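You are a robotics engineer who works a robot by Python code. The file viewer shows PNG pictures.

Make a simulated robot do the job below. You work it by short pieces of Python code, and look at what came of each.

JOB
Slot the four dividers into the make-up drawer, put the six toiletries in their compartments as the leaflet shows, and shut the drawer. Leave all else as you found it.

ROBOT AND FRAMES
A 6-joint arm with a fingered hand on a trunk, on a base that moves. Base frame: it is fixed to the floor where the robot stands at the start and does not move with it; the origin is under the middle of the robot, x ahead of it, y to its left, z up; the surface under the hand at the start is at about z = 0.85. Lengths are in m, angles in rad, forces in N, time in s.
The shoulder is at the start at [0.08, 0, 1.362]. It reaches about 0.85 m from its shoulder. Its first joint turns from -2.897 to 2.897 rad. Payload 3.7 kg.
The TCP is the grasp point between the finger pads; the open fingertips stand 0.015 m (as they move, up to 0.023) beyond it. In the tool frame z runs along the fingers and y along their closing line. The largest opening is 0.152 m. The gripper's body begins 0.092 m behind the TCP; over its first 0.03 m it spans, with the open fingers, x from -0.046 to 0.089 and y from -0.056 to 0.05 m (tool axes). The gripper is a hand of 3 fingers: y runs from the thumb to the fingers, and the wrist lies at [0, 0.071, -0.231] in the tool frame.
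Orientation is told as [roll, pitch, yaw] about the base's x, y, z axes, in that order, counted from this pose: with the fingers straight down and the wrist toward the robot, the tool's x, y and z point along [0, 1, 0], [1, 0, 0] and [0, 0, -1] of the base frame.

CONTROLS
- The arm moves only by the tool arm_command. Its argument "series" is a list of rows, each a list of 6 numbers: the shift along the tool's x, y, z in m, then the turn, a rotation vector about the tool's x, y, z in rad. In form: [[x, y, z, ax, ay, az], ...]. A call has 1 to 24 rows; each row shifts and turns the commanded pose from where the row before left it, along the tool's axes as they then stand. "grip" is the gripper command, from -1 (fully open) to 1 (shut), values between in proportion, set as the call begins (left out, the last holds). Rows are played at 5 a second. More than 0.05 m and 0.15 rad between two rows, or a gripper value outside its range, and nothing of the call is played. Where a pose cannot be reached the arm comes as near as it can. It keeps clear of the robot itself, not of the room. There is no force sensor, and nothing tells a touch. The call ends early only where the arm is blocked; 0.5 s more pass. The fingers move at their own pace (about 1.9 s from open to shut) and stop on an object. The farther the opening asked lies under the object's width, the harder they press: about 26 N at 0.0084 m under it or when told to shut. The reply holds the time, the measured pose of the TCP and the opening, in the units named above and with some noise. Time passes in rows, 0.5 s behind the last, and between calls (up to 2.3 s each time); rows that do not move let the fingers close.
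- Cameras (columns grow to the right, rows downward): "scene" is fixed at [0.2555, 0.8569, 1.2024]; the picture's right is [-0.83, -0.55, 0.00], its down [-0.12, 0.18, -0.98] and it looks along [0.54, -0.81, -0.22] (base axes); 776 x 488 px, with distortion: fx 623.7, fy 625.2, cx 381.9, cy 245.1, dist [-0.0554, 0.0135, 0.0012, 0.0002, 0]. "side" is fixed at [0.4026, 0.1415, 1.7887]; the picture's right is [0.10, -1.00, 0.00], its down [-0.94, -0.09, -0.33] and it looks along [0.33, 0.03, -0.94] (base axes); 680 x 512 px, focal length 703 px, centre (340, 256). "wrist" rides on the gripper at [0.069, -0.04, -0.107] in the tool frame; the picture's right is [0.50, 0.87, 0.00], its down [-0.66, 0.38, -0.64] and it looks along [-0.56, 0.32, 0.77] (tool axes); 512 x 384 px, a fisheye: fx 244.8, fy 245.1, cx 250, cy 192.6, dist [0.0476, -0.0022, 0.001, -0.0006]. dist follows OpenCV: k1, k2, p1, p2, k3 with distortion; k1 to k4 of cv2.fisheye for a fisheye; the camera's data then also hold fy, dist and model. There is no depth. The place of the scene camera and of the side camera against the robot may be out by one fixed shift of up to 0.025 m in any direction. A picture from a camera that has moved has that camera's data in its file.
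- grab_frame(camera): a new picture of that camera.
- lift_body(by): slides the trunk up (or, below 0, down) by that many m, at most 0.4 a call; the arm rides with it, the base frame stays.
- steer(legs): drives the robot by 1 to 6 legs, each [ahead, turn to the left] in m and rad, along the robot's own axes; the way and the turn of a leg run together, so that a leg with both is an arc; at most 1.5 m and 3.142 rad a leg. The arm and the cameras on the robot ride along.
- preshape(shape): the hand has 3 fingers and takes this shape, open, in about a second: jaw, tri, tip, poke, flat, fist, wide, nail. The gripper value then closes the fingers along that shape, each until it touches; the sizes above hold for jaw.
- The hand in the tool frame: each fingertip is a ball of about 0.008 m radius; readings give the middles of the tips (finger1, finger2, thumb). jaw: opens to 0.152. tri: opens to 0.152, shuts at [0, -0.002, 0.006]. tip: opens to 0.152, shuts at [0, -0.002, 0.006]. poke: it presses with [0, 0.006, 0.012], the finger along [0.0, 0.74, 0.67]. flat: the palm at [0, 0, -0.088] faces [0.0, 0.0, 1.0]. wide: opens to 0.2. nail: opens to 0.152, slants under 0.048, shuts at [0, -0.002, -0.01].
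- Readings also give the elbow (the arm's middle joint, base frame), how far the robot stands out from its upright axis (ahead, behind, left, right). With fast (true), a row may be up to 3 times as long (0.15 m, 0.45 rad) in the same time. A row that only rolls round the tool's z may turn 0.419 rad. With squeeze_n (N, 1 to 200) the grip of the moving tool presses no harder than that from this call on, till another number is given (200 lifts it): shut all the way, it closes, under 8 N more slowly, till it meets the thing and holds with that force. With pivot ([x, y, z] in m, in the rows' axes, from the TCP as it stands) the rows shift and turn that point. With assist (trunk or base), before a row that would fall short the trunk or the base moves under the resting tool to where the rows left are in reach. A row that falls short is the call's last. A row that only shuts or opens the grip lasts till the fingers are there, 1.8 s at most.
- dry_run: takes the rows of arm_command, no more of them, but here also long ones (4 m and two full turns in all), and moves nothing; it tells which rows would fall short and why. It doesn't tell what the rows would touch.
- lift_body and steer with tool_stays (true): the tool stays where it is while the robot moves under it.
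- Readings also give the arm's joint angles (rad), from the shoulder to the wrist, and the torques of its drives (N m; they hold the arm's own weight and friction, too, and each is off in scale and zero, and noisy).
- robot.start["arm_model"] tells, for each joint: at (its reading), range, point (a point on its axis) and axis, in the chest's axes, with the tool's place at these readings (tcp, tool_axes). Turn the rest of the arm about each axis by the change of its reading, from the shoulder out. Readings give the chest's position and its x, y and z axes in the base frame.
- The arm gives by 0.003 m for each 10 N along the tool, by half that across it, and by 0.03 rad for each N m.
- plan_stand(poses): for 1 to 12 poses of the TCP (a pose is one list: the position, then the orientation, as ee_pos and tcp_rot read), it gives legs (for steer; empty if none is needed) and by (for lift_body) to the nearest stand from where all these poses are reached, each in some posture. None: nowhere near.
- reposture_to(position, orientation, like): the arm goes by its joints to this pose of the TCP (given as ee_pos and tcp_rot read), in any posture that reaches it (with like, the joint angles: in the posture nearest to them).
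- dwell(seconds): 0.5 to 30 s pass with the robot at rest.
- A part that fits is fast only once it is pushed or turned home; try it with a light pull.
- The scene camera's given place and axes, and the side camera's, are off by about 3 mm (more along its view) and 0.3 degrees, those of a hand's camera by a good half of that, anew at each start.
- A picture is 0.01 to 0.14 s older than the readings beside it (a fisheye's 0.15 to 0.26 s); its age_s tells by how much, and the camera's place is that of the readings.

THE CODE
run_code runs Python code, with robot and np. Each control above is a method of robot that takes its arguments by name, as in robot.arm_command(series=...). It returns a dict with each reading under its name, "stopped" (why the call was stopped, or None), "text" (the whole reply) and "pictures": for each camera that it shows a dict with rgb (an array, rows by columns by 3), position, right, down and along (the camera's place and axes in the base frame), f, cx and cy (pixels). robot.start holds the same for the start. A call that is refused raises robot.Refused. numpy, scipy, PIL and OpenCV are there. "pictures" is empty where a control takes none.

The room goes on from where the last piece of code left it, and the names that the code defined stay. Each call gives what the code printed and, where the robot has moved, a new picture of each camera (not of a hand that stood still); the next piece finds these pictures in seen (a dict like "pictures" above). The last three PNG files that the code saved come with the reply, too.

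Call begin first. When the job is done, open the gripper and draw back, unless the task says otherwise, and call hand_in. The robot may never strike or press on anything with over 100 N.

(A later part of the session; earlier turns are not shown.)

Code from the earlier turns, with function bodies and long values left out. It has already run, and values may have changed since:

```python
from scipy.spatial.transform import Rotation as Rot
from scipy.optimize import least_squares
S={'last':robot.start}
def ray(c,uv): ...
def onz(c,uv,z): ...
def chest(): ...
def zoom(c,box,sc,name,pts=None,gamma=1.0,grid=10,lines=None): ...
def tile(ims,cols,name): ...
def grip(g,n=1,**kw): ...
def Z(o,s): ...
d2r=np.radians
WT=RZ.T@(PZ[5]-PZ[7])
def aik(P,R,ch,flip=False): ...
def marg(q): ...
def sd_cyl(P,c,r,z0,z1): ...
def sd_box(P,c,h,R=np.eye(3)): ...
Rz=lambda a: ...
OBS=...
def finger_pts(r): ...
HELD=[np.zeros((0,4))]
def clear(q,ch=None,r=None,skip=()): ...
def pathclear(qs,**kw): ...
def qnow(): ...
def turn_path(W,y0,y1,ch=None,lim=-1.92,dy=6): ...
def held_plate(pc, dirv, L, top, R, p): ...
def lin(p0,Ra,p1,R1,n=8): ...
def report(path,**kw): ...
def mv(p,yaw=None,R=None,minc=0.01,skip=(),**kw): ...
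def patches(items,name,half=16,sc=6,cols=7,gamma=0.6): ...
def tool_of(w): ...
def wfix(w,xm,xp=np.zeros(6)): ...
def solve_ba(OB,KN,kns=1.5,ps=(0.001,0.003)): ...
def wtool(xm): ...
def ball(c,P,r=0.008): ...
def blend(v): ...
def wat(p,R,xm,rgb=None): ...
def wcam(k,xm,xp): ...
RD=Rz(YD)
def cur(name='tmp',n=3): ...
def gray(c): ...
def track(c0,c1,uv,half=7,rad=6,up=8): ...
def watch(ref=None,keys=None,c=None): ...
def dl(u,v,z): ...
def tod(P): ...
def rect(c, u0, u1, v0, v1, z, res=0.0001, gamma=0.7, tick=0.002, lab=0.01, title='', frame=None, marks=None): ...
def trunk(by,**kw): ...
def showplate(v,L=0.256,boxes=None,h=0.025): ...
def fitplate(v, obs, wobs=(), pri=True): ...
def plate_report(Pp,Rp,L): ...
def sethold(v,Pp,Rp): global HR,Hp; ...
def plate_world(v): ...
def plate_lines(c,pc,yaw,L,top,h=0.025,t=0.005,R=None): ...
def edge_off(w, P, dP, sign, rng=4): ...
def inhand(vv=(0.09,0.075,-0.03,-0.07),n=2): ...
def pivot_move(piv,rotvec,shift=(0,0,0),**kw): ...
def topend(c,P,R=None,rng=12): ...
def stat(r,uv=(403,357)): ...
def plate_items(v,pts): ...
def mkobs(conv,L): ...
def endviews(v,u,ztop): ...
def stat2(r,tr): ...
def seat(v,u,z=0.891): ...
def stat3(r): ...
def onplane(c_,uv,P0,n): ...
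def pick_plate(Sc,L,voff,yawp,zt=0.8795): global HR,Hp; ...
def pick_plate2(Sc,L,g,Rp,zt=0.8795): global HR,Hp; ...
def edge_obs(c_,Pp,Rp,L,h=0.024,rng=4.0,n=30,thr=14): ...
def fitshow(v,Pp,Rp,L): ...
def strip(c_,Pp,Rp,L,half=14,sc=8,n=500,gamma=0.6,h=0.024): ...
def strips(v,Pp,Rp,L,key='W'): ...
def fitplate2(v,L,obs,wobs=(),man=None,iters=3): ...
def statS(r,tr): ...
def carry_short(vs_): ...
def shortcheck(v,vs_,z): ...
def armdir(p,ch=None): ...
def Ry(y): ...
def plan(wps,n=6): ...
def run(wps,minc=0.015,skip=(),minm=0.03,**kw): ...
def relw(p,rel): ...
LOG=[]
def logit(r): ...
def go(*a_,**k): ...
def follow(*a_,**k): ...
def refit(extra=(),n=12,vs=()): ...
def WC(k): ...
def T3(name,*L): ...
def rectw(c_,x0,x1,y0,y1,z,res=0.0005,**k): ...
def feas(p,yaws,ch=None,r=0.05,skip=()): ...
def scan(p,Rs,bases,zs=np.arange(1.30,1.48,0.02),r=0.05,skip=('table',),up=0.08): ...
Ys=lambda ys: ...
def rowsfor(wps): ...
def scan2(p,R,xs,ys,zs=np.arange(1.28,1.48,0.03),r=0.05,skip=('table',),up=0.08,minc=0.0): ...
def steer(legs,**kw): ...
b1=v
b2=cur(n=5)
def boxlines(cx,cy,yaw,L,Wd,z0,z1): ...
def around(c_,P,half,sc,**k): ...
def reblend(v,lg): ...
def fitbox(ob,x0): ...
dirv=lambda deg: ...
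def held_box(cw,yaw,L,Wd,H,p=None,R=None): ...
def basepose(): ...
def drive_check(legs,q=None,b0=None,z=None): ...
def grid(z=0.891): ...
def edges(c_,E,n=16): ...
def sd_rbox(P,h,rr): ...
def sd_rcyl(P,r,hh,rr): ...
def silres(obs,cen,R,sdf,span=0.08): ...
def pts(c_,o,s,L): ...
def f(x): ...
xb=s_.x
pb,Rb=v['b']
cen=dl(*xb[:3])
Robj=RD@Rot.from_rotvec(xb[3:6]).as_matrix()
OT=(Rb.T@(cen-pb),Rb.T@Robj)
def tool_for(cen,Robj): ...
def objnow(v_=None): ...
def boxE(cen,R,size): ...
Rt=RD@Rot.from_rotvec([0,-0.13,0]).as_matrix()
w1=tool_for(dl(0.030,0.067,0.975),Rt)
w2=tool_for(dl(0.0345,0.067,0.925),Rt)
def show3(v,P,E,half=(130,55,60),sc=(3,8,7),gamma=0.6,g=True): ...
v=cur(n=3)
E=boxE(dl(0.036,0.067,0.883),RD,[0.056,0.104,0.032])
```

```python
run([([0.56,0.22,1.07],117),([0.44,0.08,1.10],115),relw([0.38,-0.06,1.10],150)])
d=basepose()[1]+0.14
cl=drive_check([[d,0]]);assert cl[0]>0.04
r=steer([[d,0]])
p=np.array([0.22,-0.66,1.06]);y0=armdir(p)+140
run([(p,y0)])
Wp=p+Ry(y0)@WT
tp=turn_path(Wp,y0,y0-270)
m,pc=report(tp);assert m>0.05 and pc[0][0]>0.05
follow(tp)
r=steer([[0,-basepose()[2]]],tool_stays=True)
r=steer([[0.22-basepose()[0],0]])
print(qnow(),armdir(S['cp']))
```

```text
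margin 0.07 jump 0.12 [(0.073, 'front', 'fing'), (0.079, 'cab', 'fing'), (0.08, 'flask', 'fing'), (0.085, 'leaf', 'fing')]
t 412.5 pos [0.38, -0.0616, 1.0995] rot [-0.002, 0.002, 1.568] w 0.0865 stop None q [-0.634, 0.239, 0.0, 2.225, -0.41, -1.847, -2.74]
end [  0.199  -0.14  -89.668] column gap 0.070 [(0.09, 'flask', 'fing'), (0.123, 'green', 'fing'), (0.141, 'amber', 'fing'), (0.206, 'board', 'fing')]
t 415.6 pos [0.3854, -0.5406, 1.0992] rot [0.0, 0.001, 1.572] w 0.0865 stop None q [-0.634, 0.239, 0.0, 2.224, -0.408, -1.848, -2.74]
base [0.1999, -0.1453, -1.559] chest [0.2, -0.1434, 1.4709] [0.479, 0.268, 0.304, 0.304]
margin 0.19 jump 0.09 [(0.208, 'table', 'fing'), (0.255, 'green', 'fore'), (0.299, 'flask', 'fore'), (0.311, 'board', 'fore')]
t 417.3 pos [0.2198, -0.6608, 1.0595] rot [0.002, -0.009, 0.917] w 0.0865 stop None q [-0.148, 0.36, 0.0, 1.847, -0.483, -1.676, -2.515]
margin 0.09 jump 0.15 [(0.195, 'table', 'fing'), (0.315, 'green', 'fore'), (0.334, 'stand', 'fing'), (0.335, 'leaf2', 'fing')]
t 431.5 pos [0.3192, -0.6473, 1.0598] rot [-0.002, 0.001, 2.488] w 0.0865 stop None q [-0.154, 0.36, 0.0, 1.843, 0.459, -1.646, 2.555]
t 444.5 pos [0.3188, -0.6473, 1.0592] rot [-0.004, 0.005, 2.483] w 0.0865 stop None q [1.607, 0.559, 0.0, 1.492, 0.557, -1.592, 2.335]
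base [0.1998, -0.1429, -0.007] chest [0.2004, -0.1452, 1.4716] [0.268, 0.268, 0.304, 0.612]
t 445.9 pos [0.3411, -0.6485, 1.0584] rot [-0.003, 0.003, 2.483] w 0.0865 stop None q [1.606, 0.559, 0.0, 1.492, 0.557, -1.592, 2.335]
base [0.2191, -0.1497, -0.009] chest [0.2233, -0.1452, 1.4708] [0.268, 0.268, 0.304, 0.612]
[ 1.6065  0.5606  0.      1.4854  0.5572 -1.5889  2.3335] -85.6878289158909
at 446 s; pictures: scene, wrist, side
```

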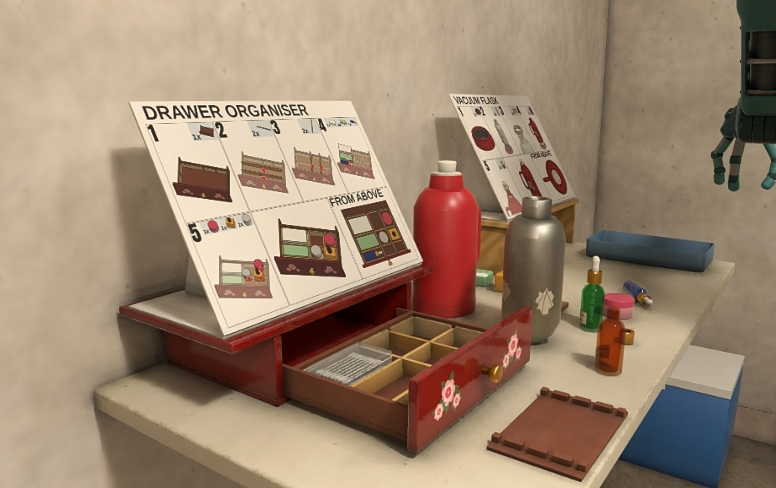

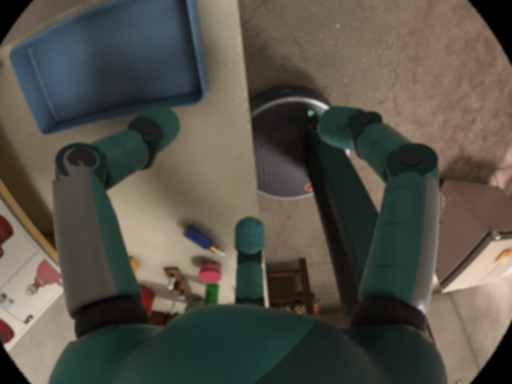

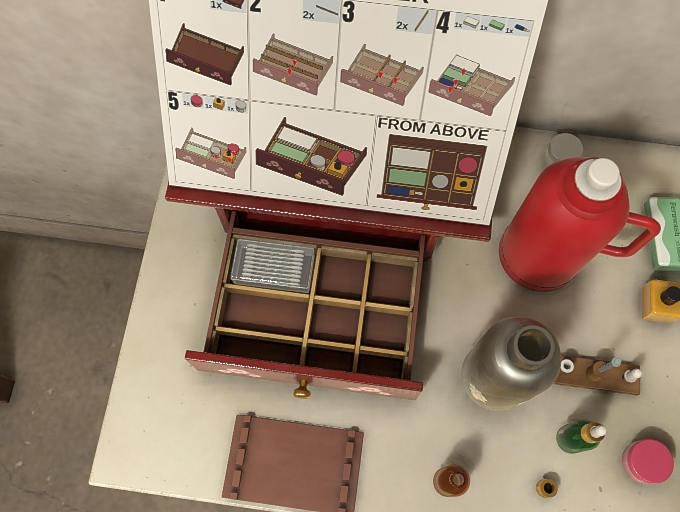

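```python
v=cur(n=4);m0=v
zoom(v['SC'],(430,80,610,320),5,'z1.png',gamma=0.8)
zoom(b2['W'],(0,80,260,384),4,'z2.png',gamma=0.7)
zoom(WC('s3'),(0,0,512,384),2.5,'z3.png',gamma=0.7,grid=20)
```

```text
pose [ 0.3397 -0.6477  1.0589] [-0.003   0.0038  2.483 ] read-cmd [-3.3  0.9  1.2] [-1.2 -1.6  0. ]
at 446 s; pictures: scene, wrist, side, z1.png, z2.png, z3.png
```

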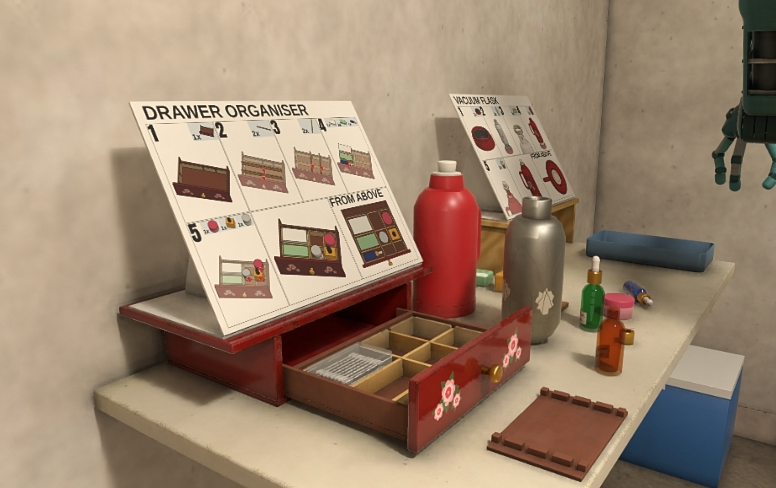

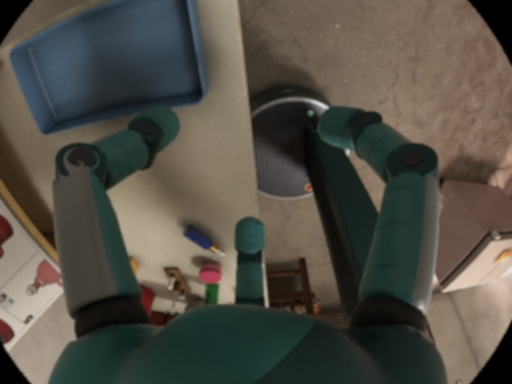

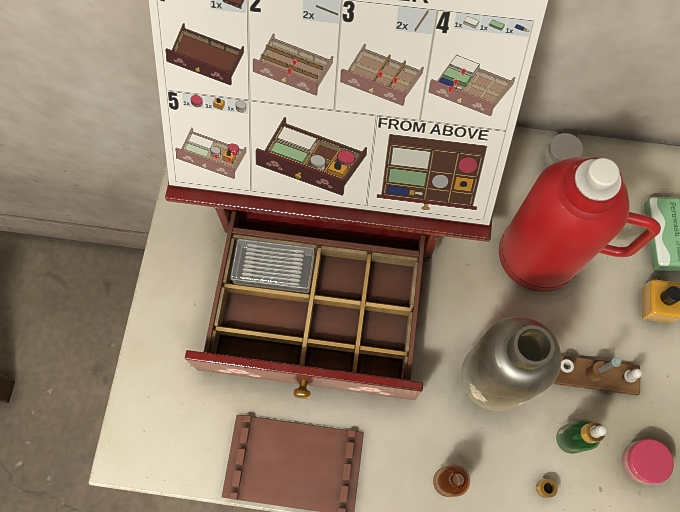

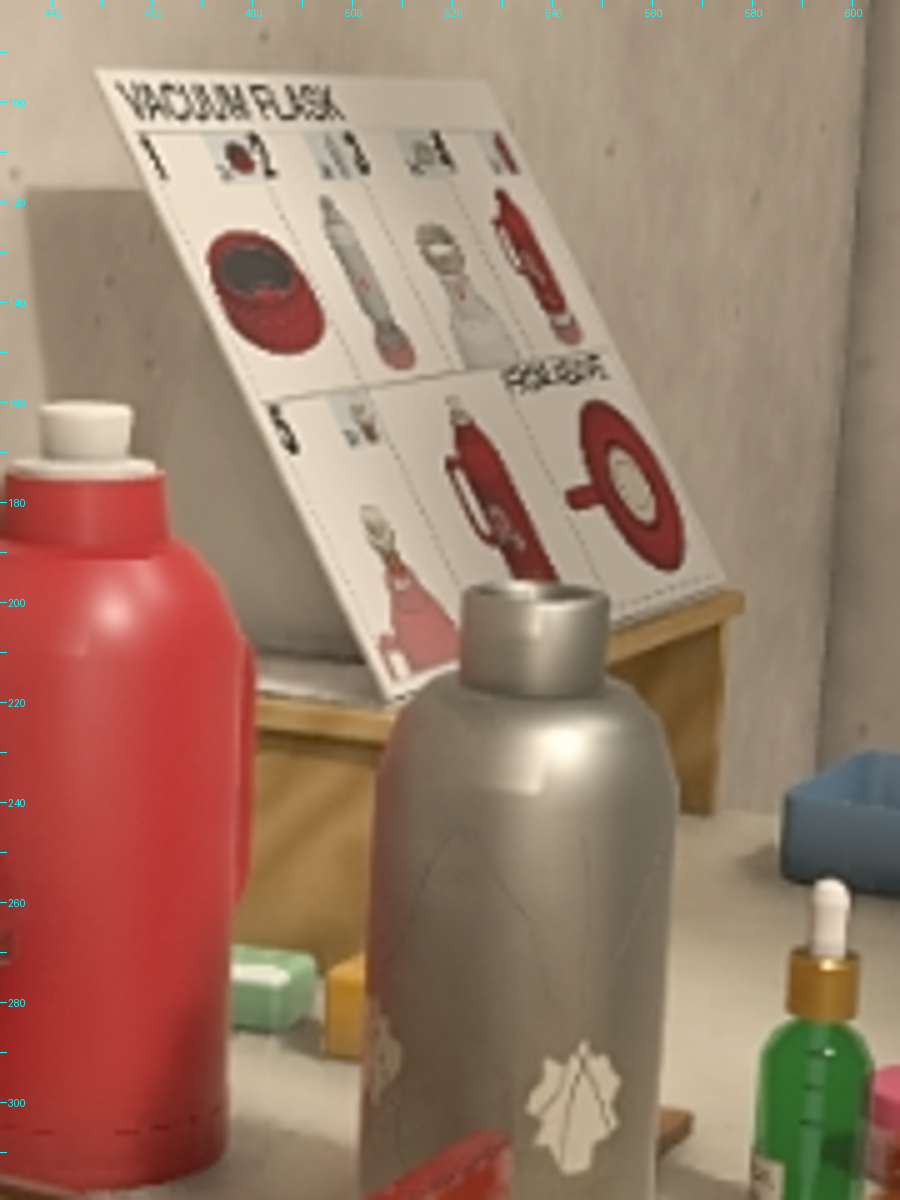

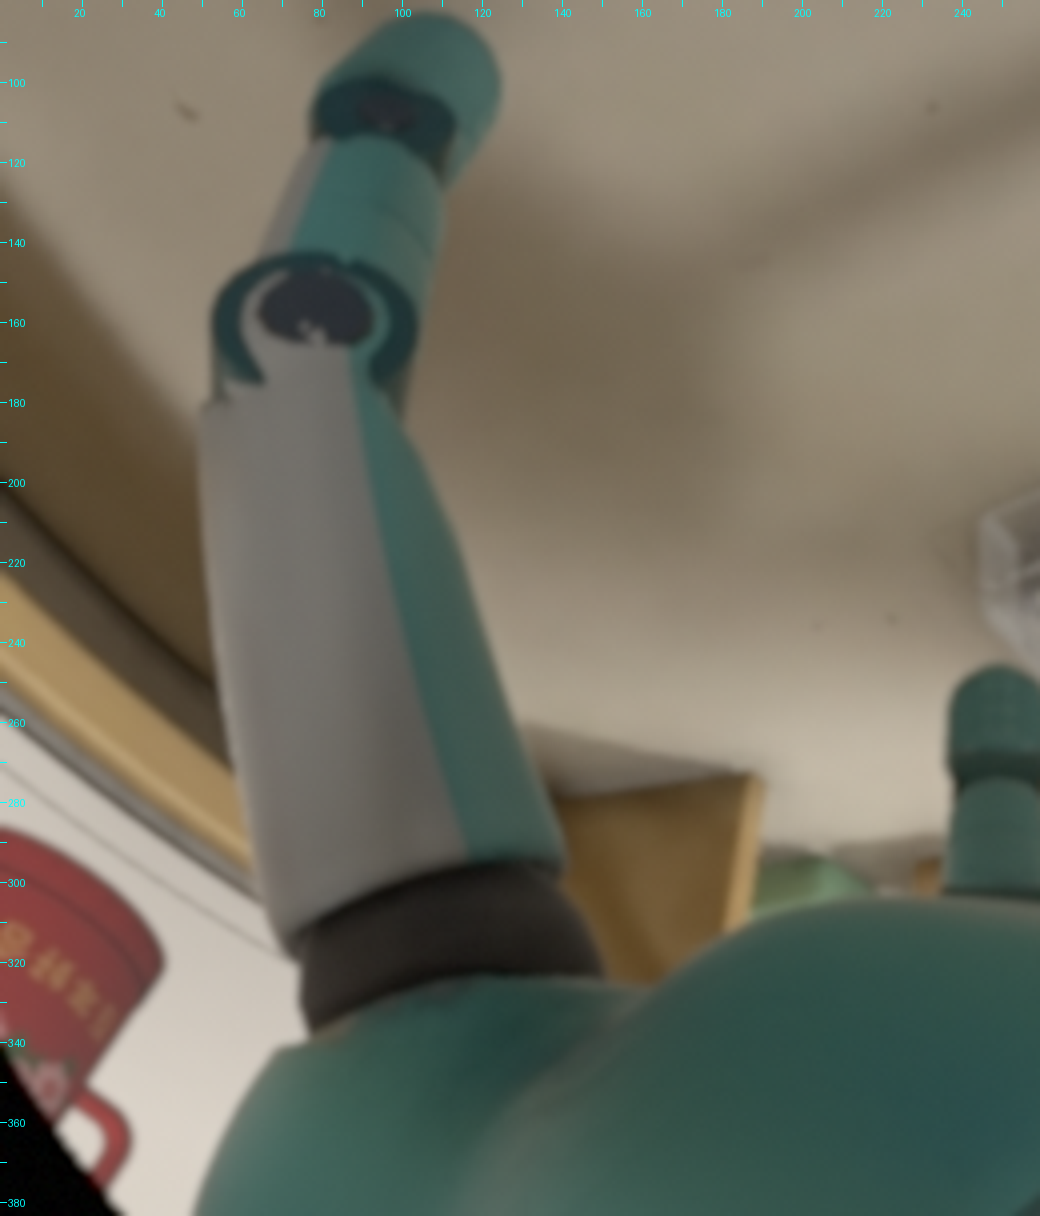

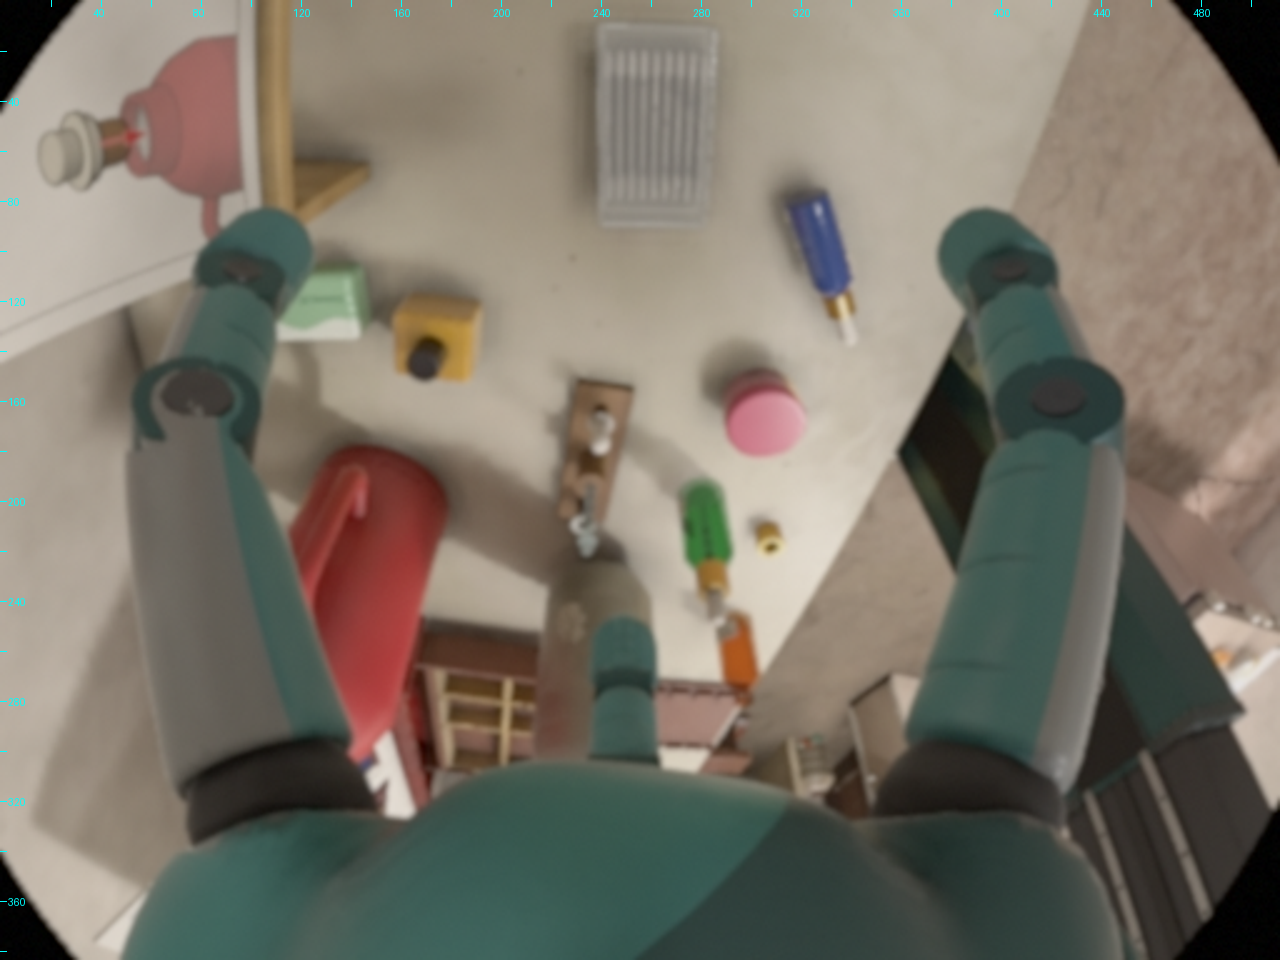

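```python
def plane_of(c_,uv1,uv2):
    n=np.cross(ray(c_,uv1),ray(c_,uv2));n/=np.linalg.norm(n);return np.array(c_['position']),n
def hit(c_,uv,pl):
    d=ray(c_,uv);O=np.array(c_['position']);return O+d*((pl[0]-O)@pl[1])/(d@pl[1])
zs=Z((430,80),5);w3=WC('s3');z3=Z((0,0),2.5);z2=Z((0,0),2)
pl=plane_of(w3,z3(0,362),z3(195,275));pl2=plane_of(b1['W'],z2(18,728),z2(130,618))
for uv in (zs(388,702),zs(95,70)): print(hit(m0['SC'],uv,pl),hit(m0['SC'],uv,pl2))
print('foot',onz(w3,z3(370,175),0.85),onz(b1['W'],z2(303,345),0.85),onz(b2['W'],Z((0,80),4)(768,780),0.85))
print('far corner',[onz(m0['SC'],zs(*uv),z) for uv,z in (((715,812),0.85),((745,592),0.97))])
zoom(b1['W'],(60,140,260,330),5,'z1.png',gamma=0.7)
src=[l for l in []]
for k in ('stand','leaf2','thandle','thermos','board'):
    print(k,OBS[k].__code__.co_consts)
```

```text
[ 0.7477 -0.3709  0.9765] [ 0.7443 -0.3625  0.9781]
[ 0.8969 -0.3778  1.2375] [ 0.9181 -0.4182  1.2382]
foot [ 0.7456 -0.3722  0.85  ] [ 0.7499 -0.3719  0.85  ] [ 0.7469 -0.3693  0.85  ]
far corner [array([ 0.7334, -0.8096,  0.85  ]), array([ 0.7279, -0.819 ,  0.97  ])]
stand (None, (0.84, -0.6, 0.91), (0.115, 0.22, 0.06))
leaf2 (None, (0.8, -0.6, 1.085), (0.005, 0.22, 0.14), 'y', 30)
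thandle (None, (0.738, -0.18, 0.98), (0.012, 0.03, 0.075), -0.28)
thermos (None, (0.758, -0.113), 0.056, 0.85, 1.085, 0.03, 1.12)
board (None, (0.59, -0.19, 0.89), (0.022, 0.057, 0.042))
at 446 s; pictures: z1.png
```

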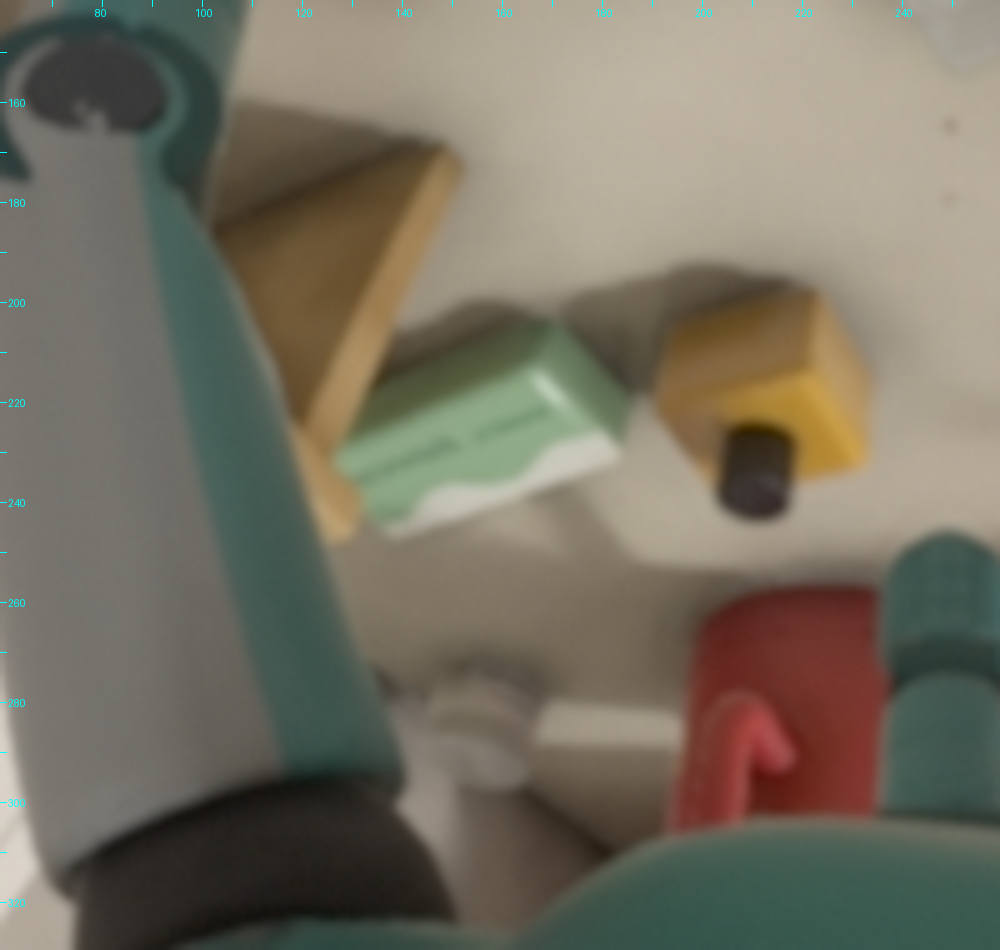

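```python
zz=Z((60,140),5)
print([onz(b1['W'],zz(355,538),z).round(3) for z in (0.965,0.975)],[onz(b1['W'],zz(360,495),z).round(3) for z in (0.955,0.965)])
def obox(o,lo,hi,R):
    cen=np.array(o)+R@((np.array(lo)+hi)/2);h=(np.array(hi)-lo)/2
    return lambda P:sd_box(P,cen,h,R)
OBS['stand']=obox([0.738,-0.358,0],[0,-0.46,0.96],[0.22,0,0.977],RD)
OBS['standleg']=obox([0.747,-0.370,0],[0,-0.44,0.85],[0.2,0,0.96],RD)
OBS['leaf2']=obox([0.746,-0.368,0.977],[0,-0.44,0],[0.06,0,0.302],RD@Rot.from_euler('y',d2r(30)).as_matrix())
OBS['perf']=lambda P:np.minimum(sd_box(P,[0.699,-0.278,0.866],[0.027,0.022,0.016]),sd_cyl(P,(0.699,-0.278),0.011,0.85,0.907))
OBS['pink']=lambda P:sd_cyl(P,(0.483,-0.247),0.027,0.85,0.883)
grip(-0.2)
run([([0.5,-0.5,1.10],-180),([0.66,-0.33,1.10],-165)])
m1=cur(n=4)
report(plan([([0.76,-0.29,1.08],-145)]))
scan([0.798,-0.284,0.874],Ys([-145]),[tuple(basepose())],r=0.05)
zoom(m1['W'],(0,0,512,384),2.5,'z1.png',gamma=0.7,grid=20)
```

```text
[array([ 0.749, -0.356,  0.965]), array([ 0.736, -0.365,  0.975])] [array([ 0.75 , -0.358,  0.955]), array([ 0.737, -0.367,  0.965])]
w 0.0902 [[0.0468, 0.0265, 0.0061], [-0.0459, 0.0271, 0.0058], [0.0005, -0.0526, 0.0056]] None
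margin 0.04 jump 0.11 [(0.095, 'leaf2', 'fing'), (0.107, 'thandle', 'fing'), (0.118, 'stand', 'fing'), (0.133, 'flask', 'fore')]
t 450.0 pos [0.6568, -0.3292, 1.1004] rot [0.0, 0.002, -2.882] w 0.0906 stop None q [0.607, 0.347, 0.0, 2.056, 0.539, -1.862, 2.571]
pose [ 0.6583 -0.3297  1.1003] [ 0.0001  0.0007 -2.8809] read-cmd [-2.8  1.   0.1] [ 0.5 -1.9 -2.2]
margin 0.17 jump 0.08 [(0.025, 'leaf2', 'cam'), (0.056, 'thandle', 'fing'), (0.067, 'wall', 'cam'), (0.086, 'thermos', 'fing')]
(np.float64(0.219), np.float64(-0.1497), np.float64(-0.009)) -145 z 1.3 - 1.46 best (np.float64(1.36), np.float64(0.4), (0.01, 'perf', 'fing'))
at 451 s; pictures: scene, wrist, side, z1.png
```

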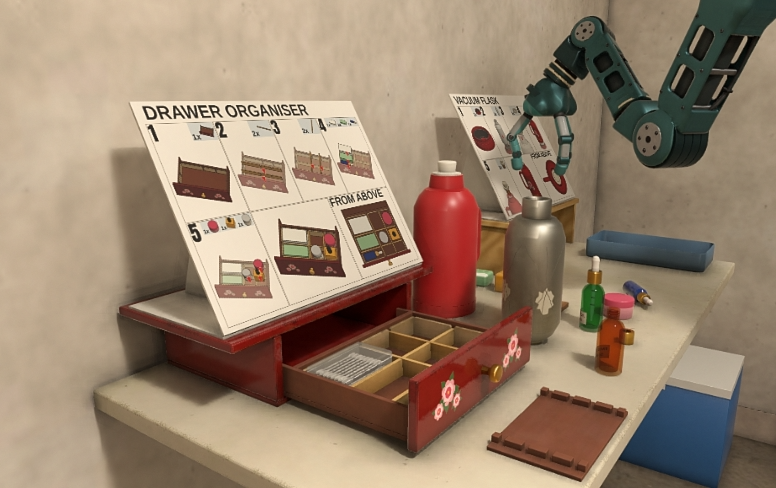

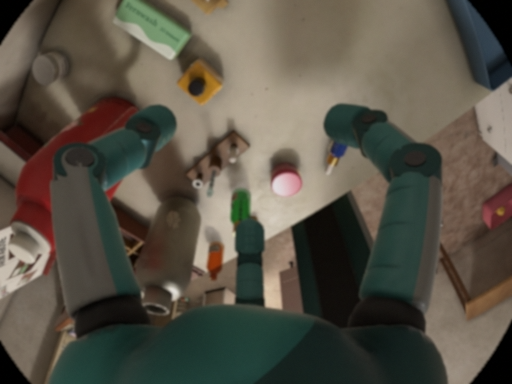

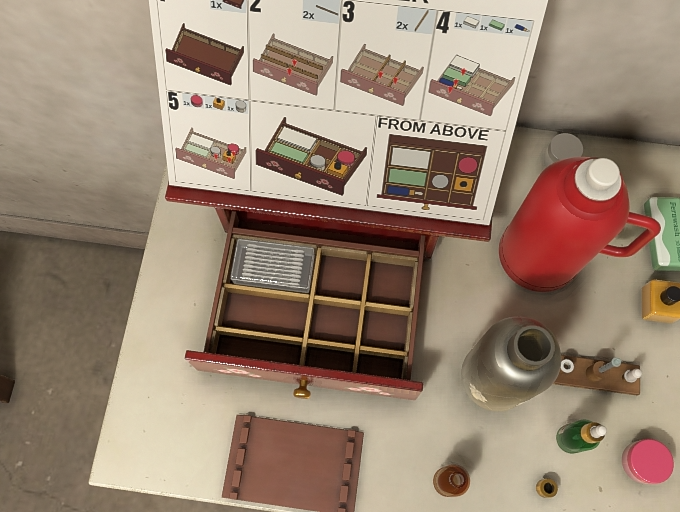

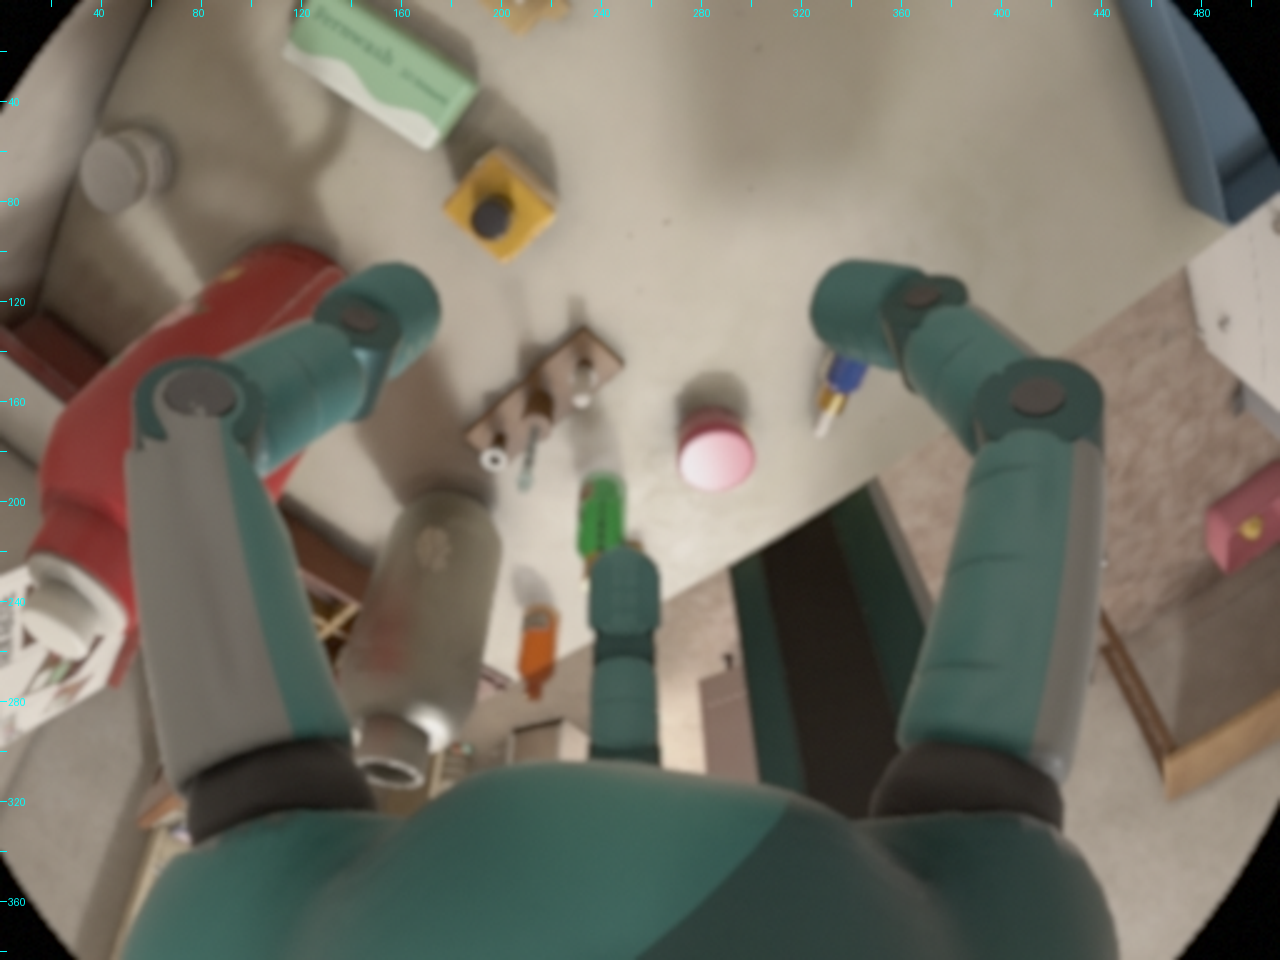

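```python
grip(0.0)
ch=(chest()[0]+[0,0,-0.07],chest()[1])
run([([0.70,-0.30,1.08],-155),([0.775,-0.275,1.03],-145)])
print(marg(aik(S['cp'],S['cR'],ch)),clear(aik(S['cp'],S['cR'],ch),ch=ch)[:5])
m2=cur(n=5)
zoom(m2['W'],(0,0,512,384),2.5,'z1.png',gamma=0.7,grid=20)
```

```text
w 0.0765 [[0.04, 0.023, 0.0062], [-0.0402, 0.0231, 0.0061], [0.0004, -0.046, 0.0061]] None
margin 0.17 jump 0.08 [(0.024, 'leaf2', 'cam'), (0.032, 'thandle', 'fing'), (0.052, 'stand', 'fing'), (0.053, 'wall', 'cam')]
t 453.1 pos [0.7723, -0.2745, 1.0313] rot [0.001, -0.001, -2.531] w 0.0765 stop None q [0.38, 0.497, 0.0, 1.491, 0.571, -1.56, 2.265]
0.26772921147382767 [(0.027, 'leaf2', 'fing'), (0.032, 'thandle', 'fing'), (0.052, 'stand', 'fing'), (0.053, 'wall', 'cam'), (0.068, 'thermos', 'palm')]
pose [ 0.7734 -0.2743  1.0306] [-0.0002  0.0003 -2.5316] read-cmd [-2.4  0.5  1.1] [-0.2 -1.4 -2.3]
at 454 s; pictures: scene, wrist, side, z1.png
```

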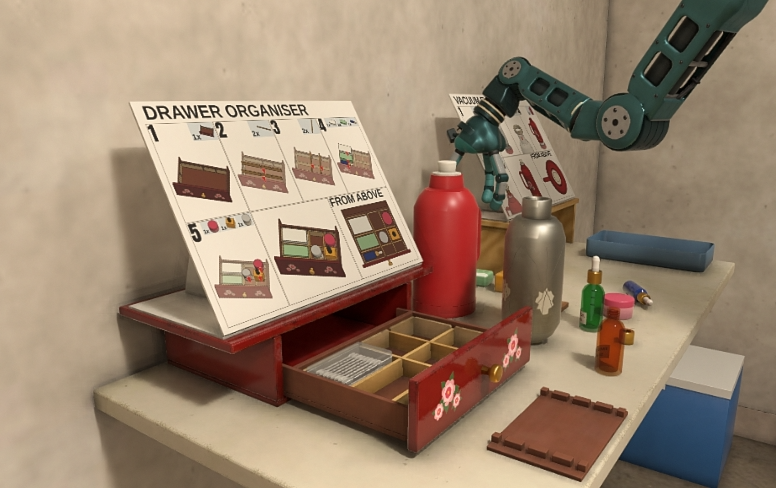

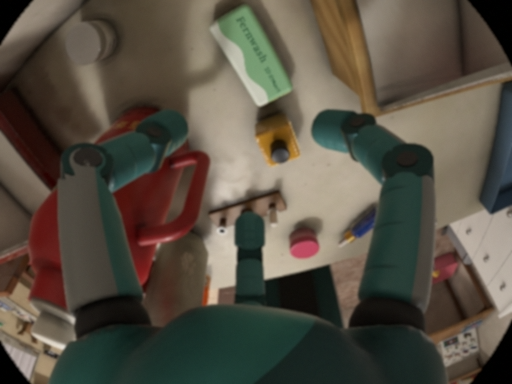

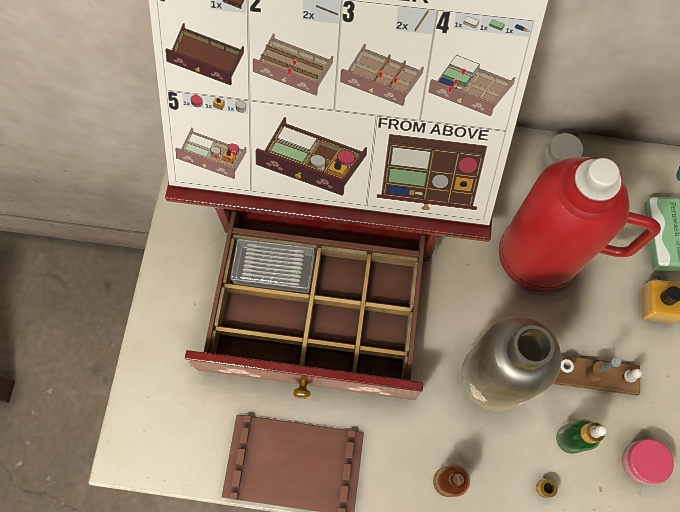

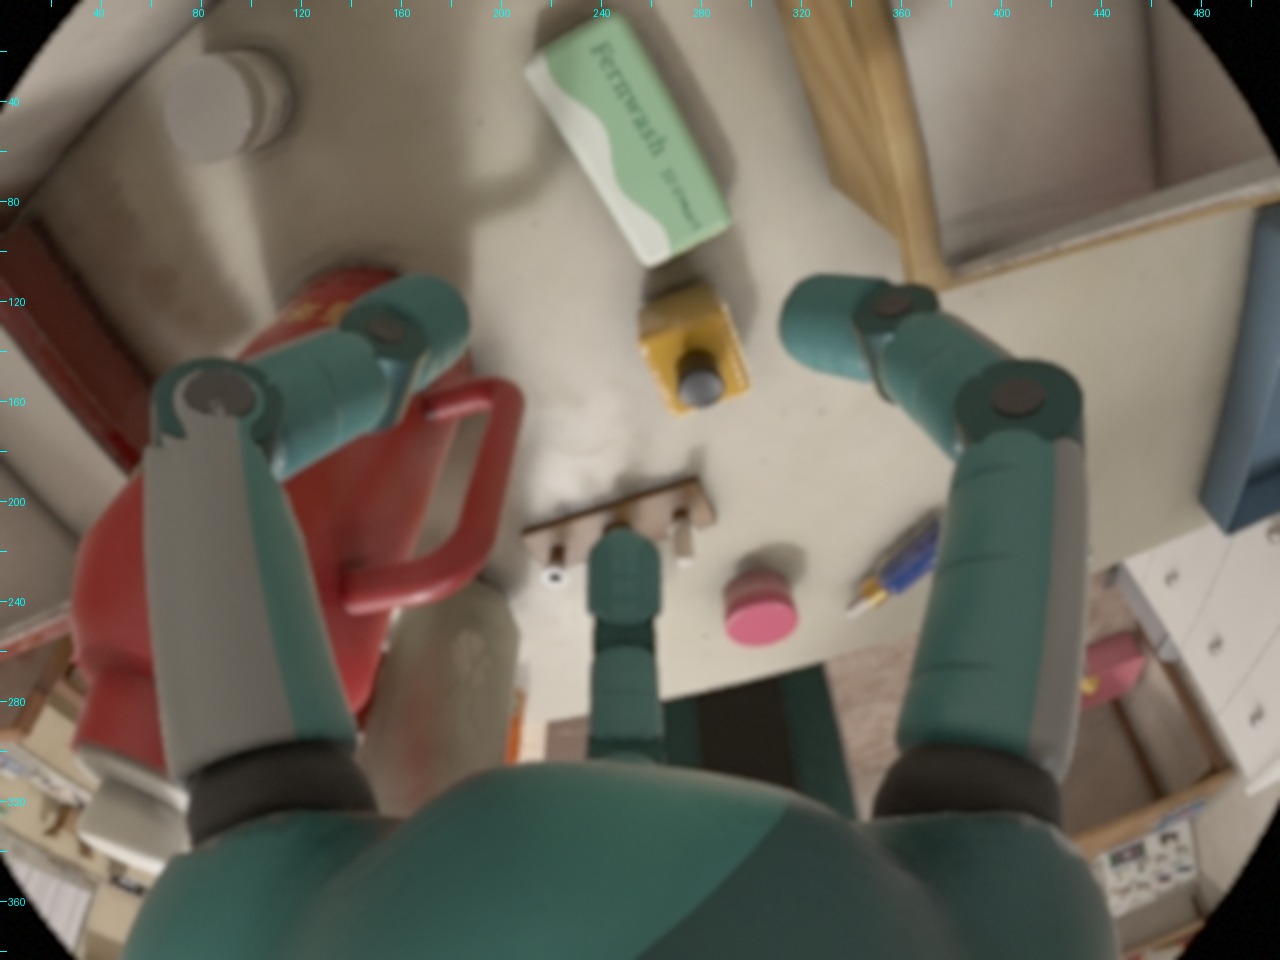

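```python
refit()
reblend(m1,LOG[-2]);reblend(m2,LOG[-1])
P_=[0.798,-0.293,0.861]
ims=[];OO=[]
for c_,h_,s2_ in ((m2['W'],60,6),(m1['W'],60,6),(b1['W'],45,8),(m2['SD'],45,8)):
    im,o=around(c_,P_,h_,s2_,gamma=0.9);ims.append(im);OO.append((c_,o,s2_));print(o)
tile(ims,2,'z1.png')
```

```text
frame corr [-2.9  0.6  0.9 -0.4 -1.1 -1.3] n 2 rms 0.30
(195, -1)
(96, -34)
(111, 178)
(621, 191)
at 454 s; pictures: z1.png
```

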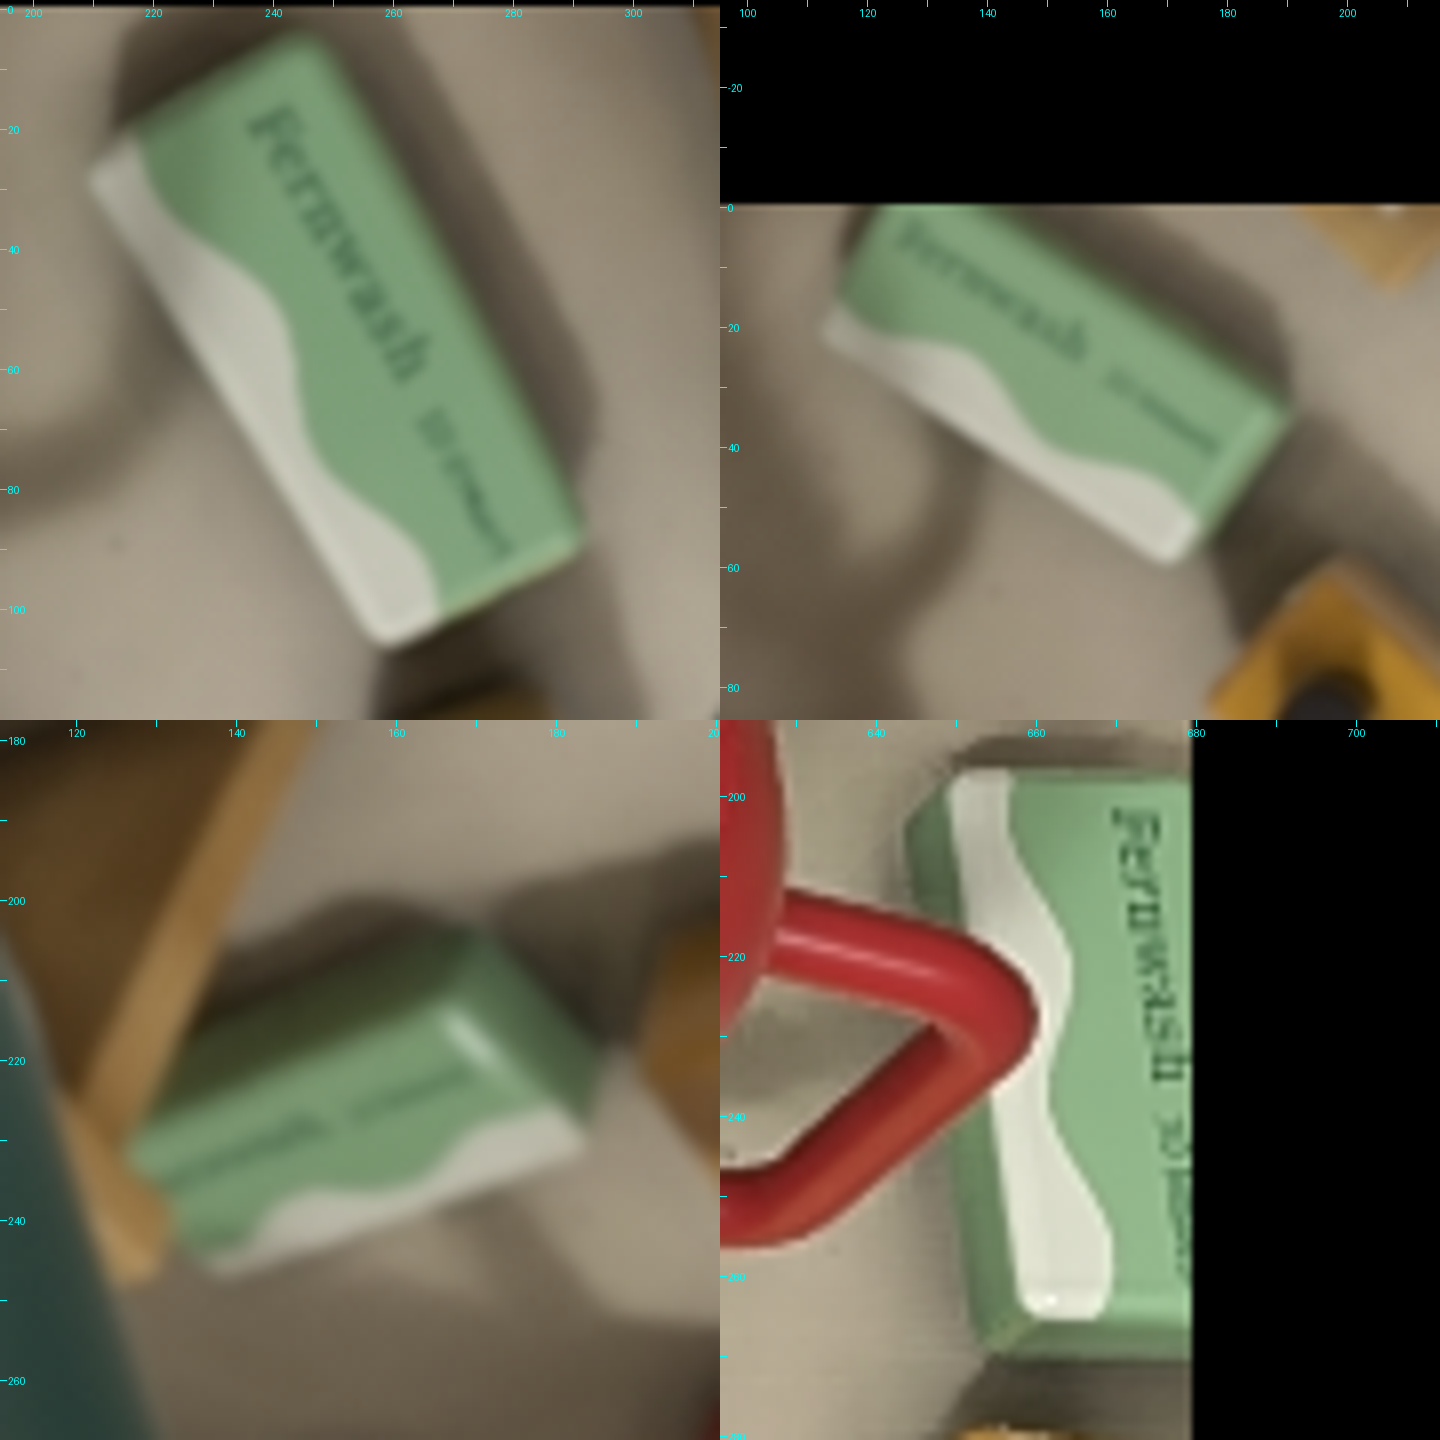

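```python
def tp_(OO,k,L,cols=2,w=720): 
    c_,o,s2_=OO[k];return pts(c_,o,s2_,[(x-(k%cols)*w,y-(k//cols)*w) for x,y in L])
obs=tp_(OO,0,[(105,152),(200,88),(280,40),(345,62),(450,262),(570,495),(560,564),(440,624),(355,618),(240,425),(105,212)])\
+tp_(OO,1,[(835,305),(875,215),(1030,225),(1150,305),(1270,388),(1270,455),(1200,545),(1130,546),(1000,458),(850,362)])\
+tp_(OO,2,[(220,1025),(420,937),(520,965),(590,1050),(540,1168),(400,1215),(260,1266)])\
+tp_(OO,3,[(1000,770),(1170,777),(925,795),(908,860),(955,1170),(972,1310),(1050,1356),(1170,1360)])
def f(x):
    R=Rz(x[2]);return silres(obs,np.array([x[0],x[1],0.85+x[5]/2]),R,lambda P:sd_rbox(P,x[3:6]/2,0.003))/0.0005
s_=least_squares(f,[0.798,-0.293,d2r(5),0.1,0.046,0.022],x_scale=[.001,.001,.01,.001,.001,.001],loss='soft_l1')
print(s_.x.round(4),np.degrees(s_.x[2]),(s_.fun*0.5).round(1));SO=s_.x
E=boxE(np.array([SO[0],SO[1],0.85+SO[5]/2]),Rz(SO[2]),SO[3:6])
ims=[around(c_,P_,h_,s2_,gamma=0.9,lines=edges(c_,E))[0] for c_,h_,s2_ in ((m2['W'],60,6),(m2['SC'],20,18),(b1['W'],45,8),(m2['SD'],45,8))]
tile(ims,2,'z1.png')
print(finger_pts(0.04),finger_pts(0.05))
```

```text
[ 0.8022 -0.2913  0.0707  0.1039  0.0447  0.0264] 4.053606288698637 [-0.1  0.9  1.3  2.1  1.1  1.   0.3  0.5  0.2  0.1  0.4 -0.9  1.2 -2.7 -2.6 -2.3 -0.3 -1.3  1.2  1.4  1.9  0.1 -0.1 -2.7 -3.8 -0.1 -0.6 -0.1 -0.7
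 -1.4 -0.  -0.9 -2.  -1.8  0.6  0.9]
[[ 0.04    0.006 ]
 [ 0.0433  0.    ]
 [ 0.0466 -0.006 ]
 [ 0.0498 -0.012 ]
 [ 0.0526 -0.0197]
 [ 0.0554 -0.0275]
 [ 0.0581 -0.0352]
 [ 0.0609 -0.043 ]
 [ 0.0577 -0.056 ]
 [ 0.0545 -0.069 ]
 [ 0.0512 -0.082 ]] [[ 0.05    0.006 ]
 [ 0.0523 -0.0004]
 [ 0.0547 -0.0067]
 [ 0.057  -0.0131]
 [ 0.0589 -0.0209]
 [ 0.0607 -0.0286]
 [ 0.0625 -0.0364]
 [ 0.0643 -0.0441]
 [ 0.0603 -0.0568]
 [ 0.0562 -0.0696]
 [ 0.0521 -0.0823]]
at 454 s; pictures: z1.png
```

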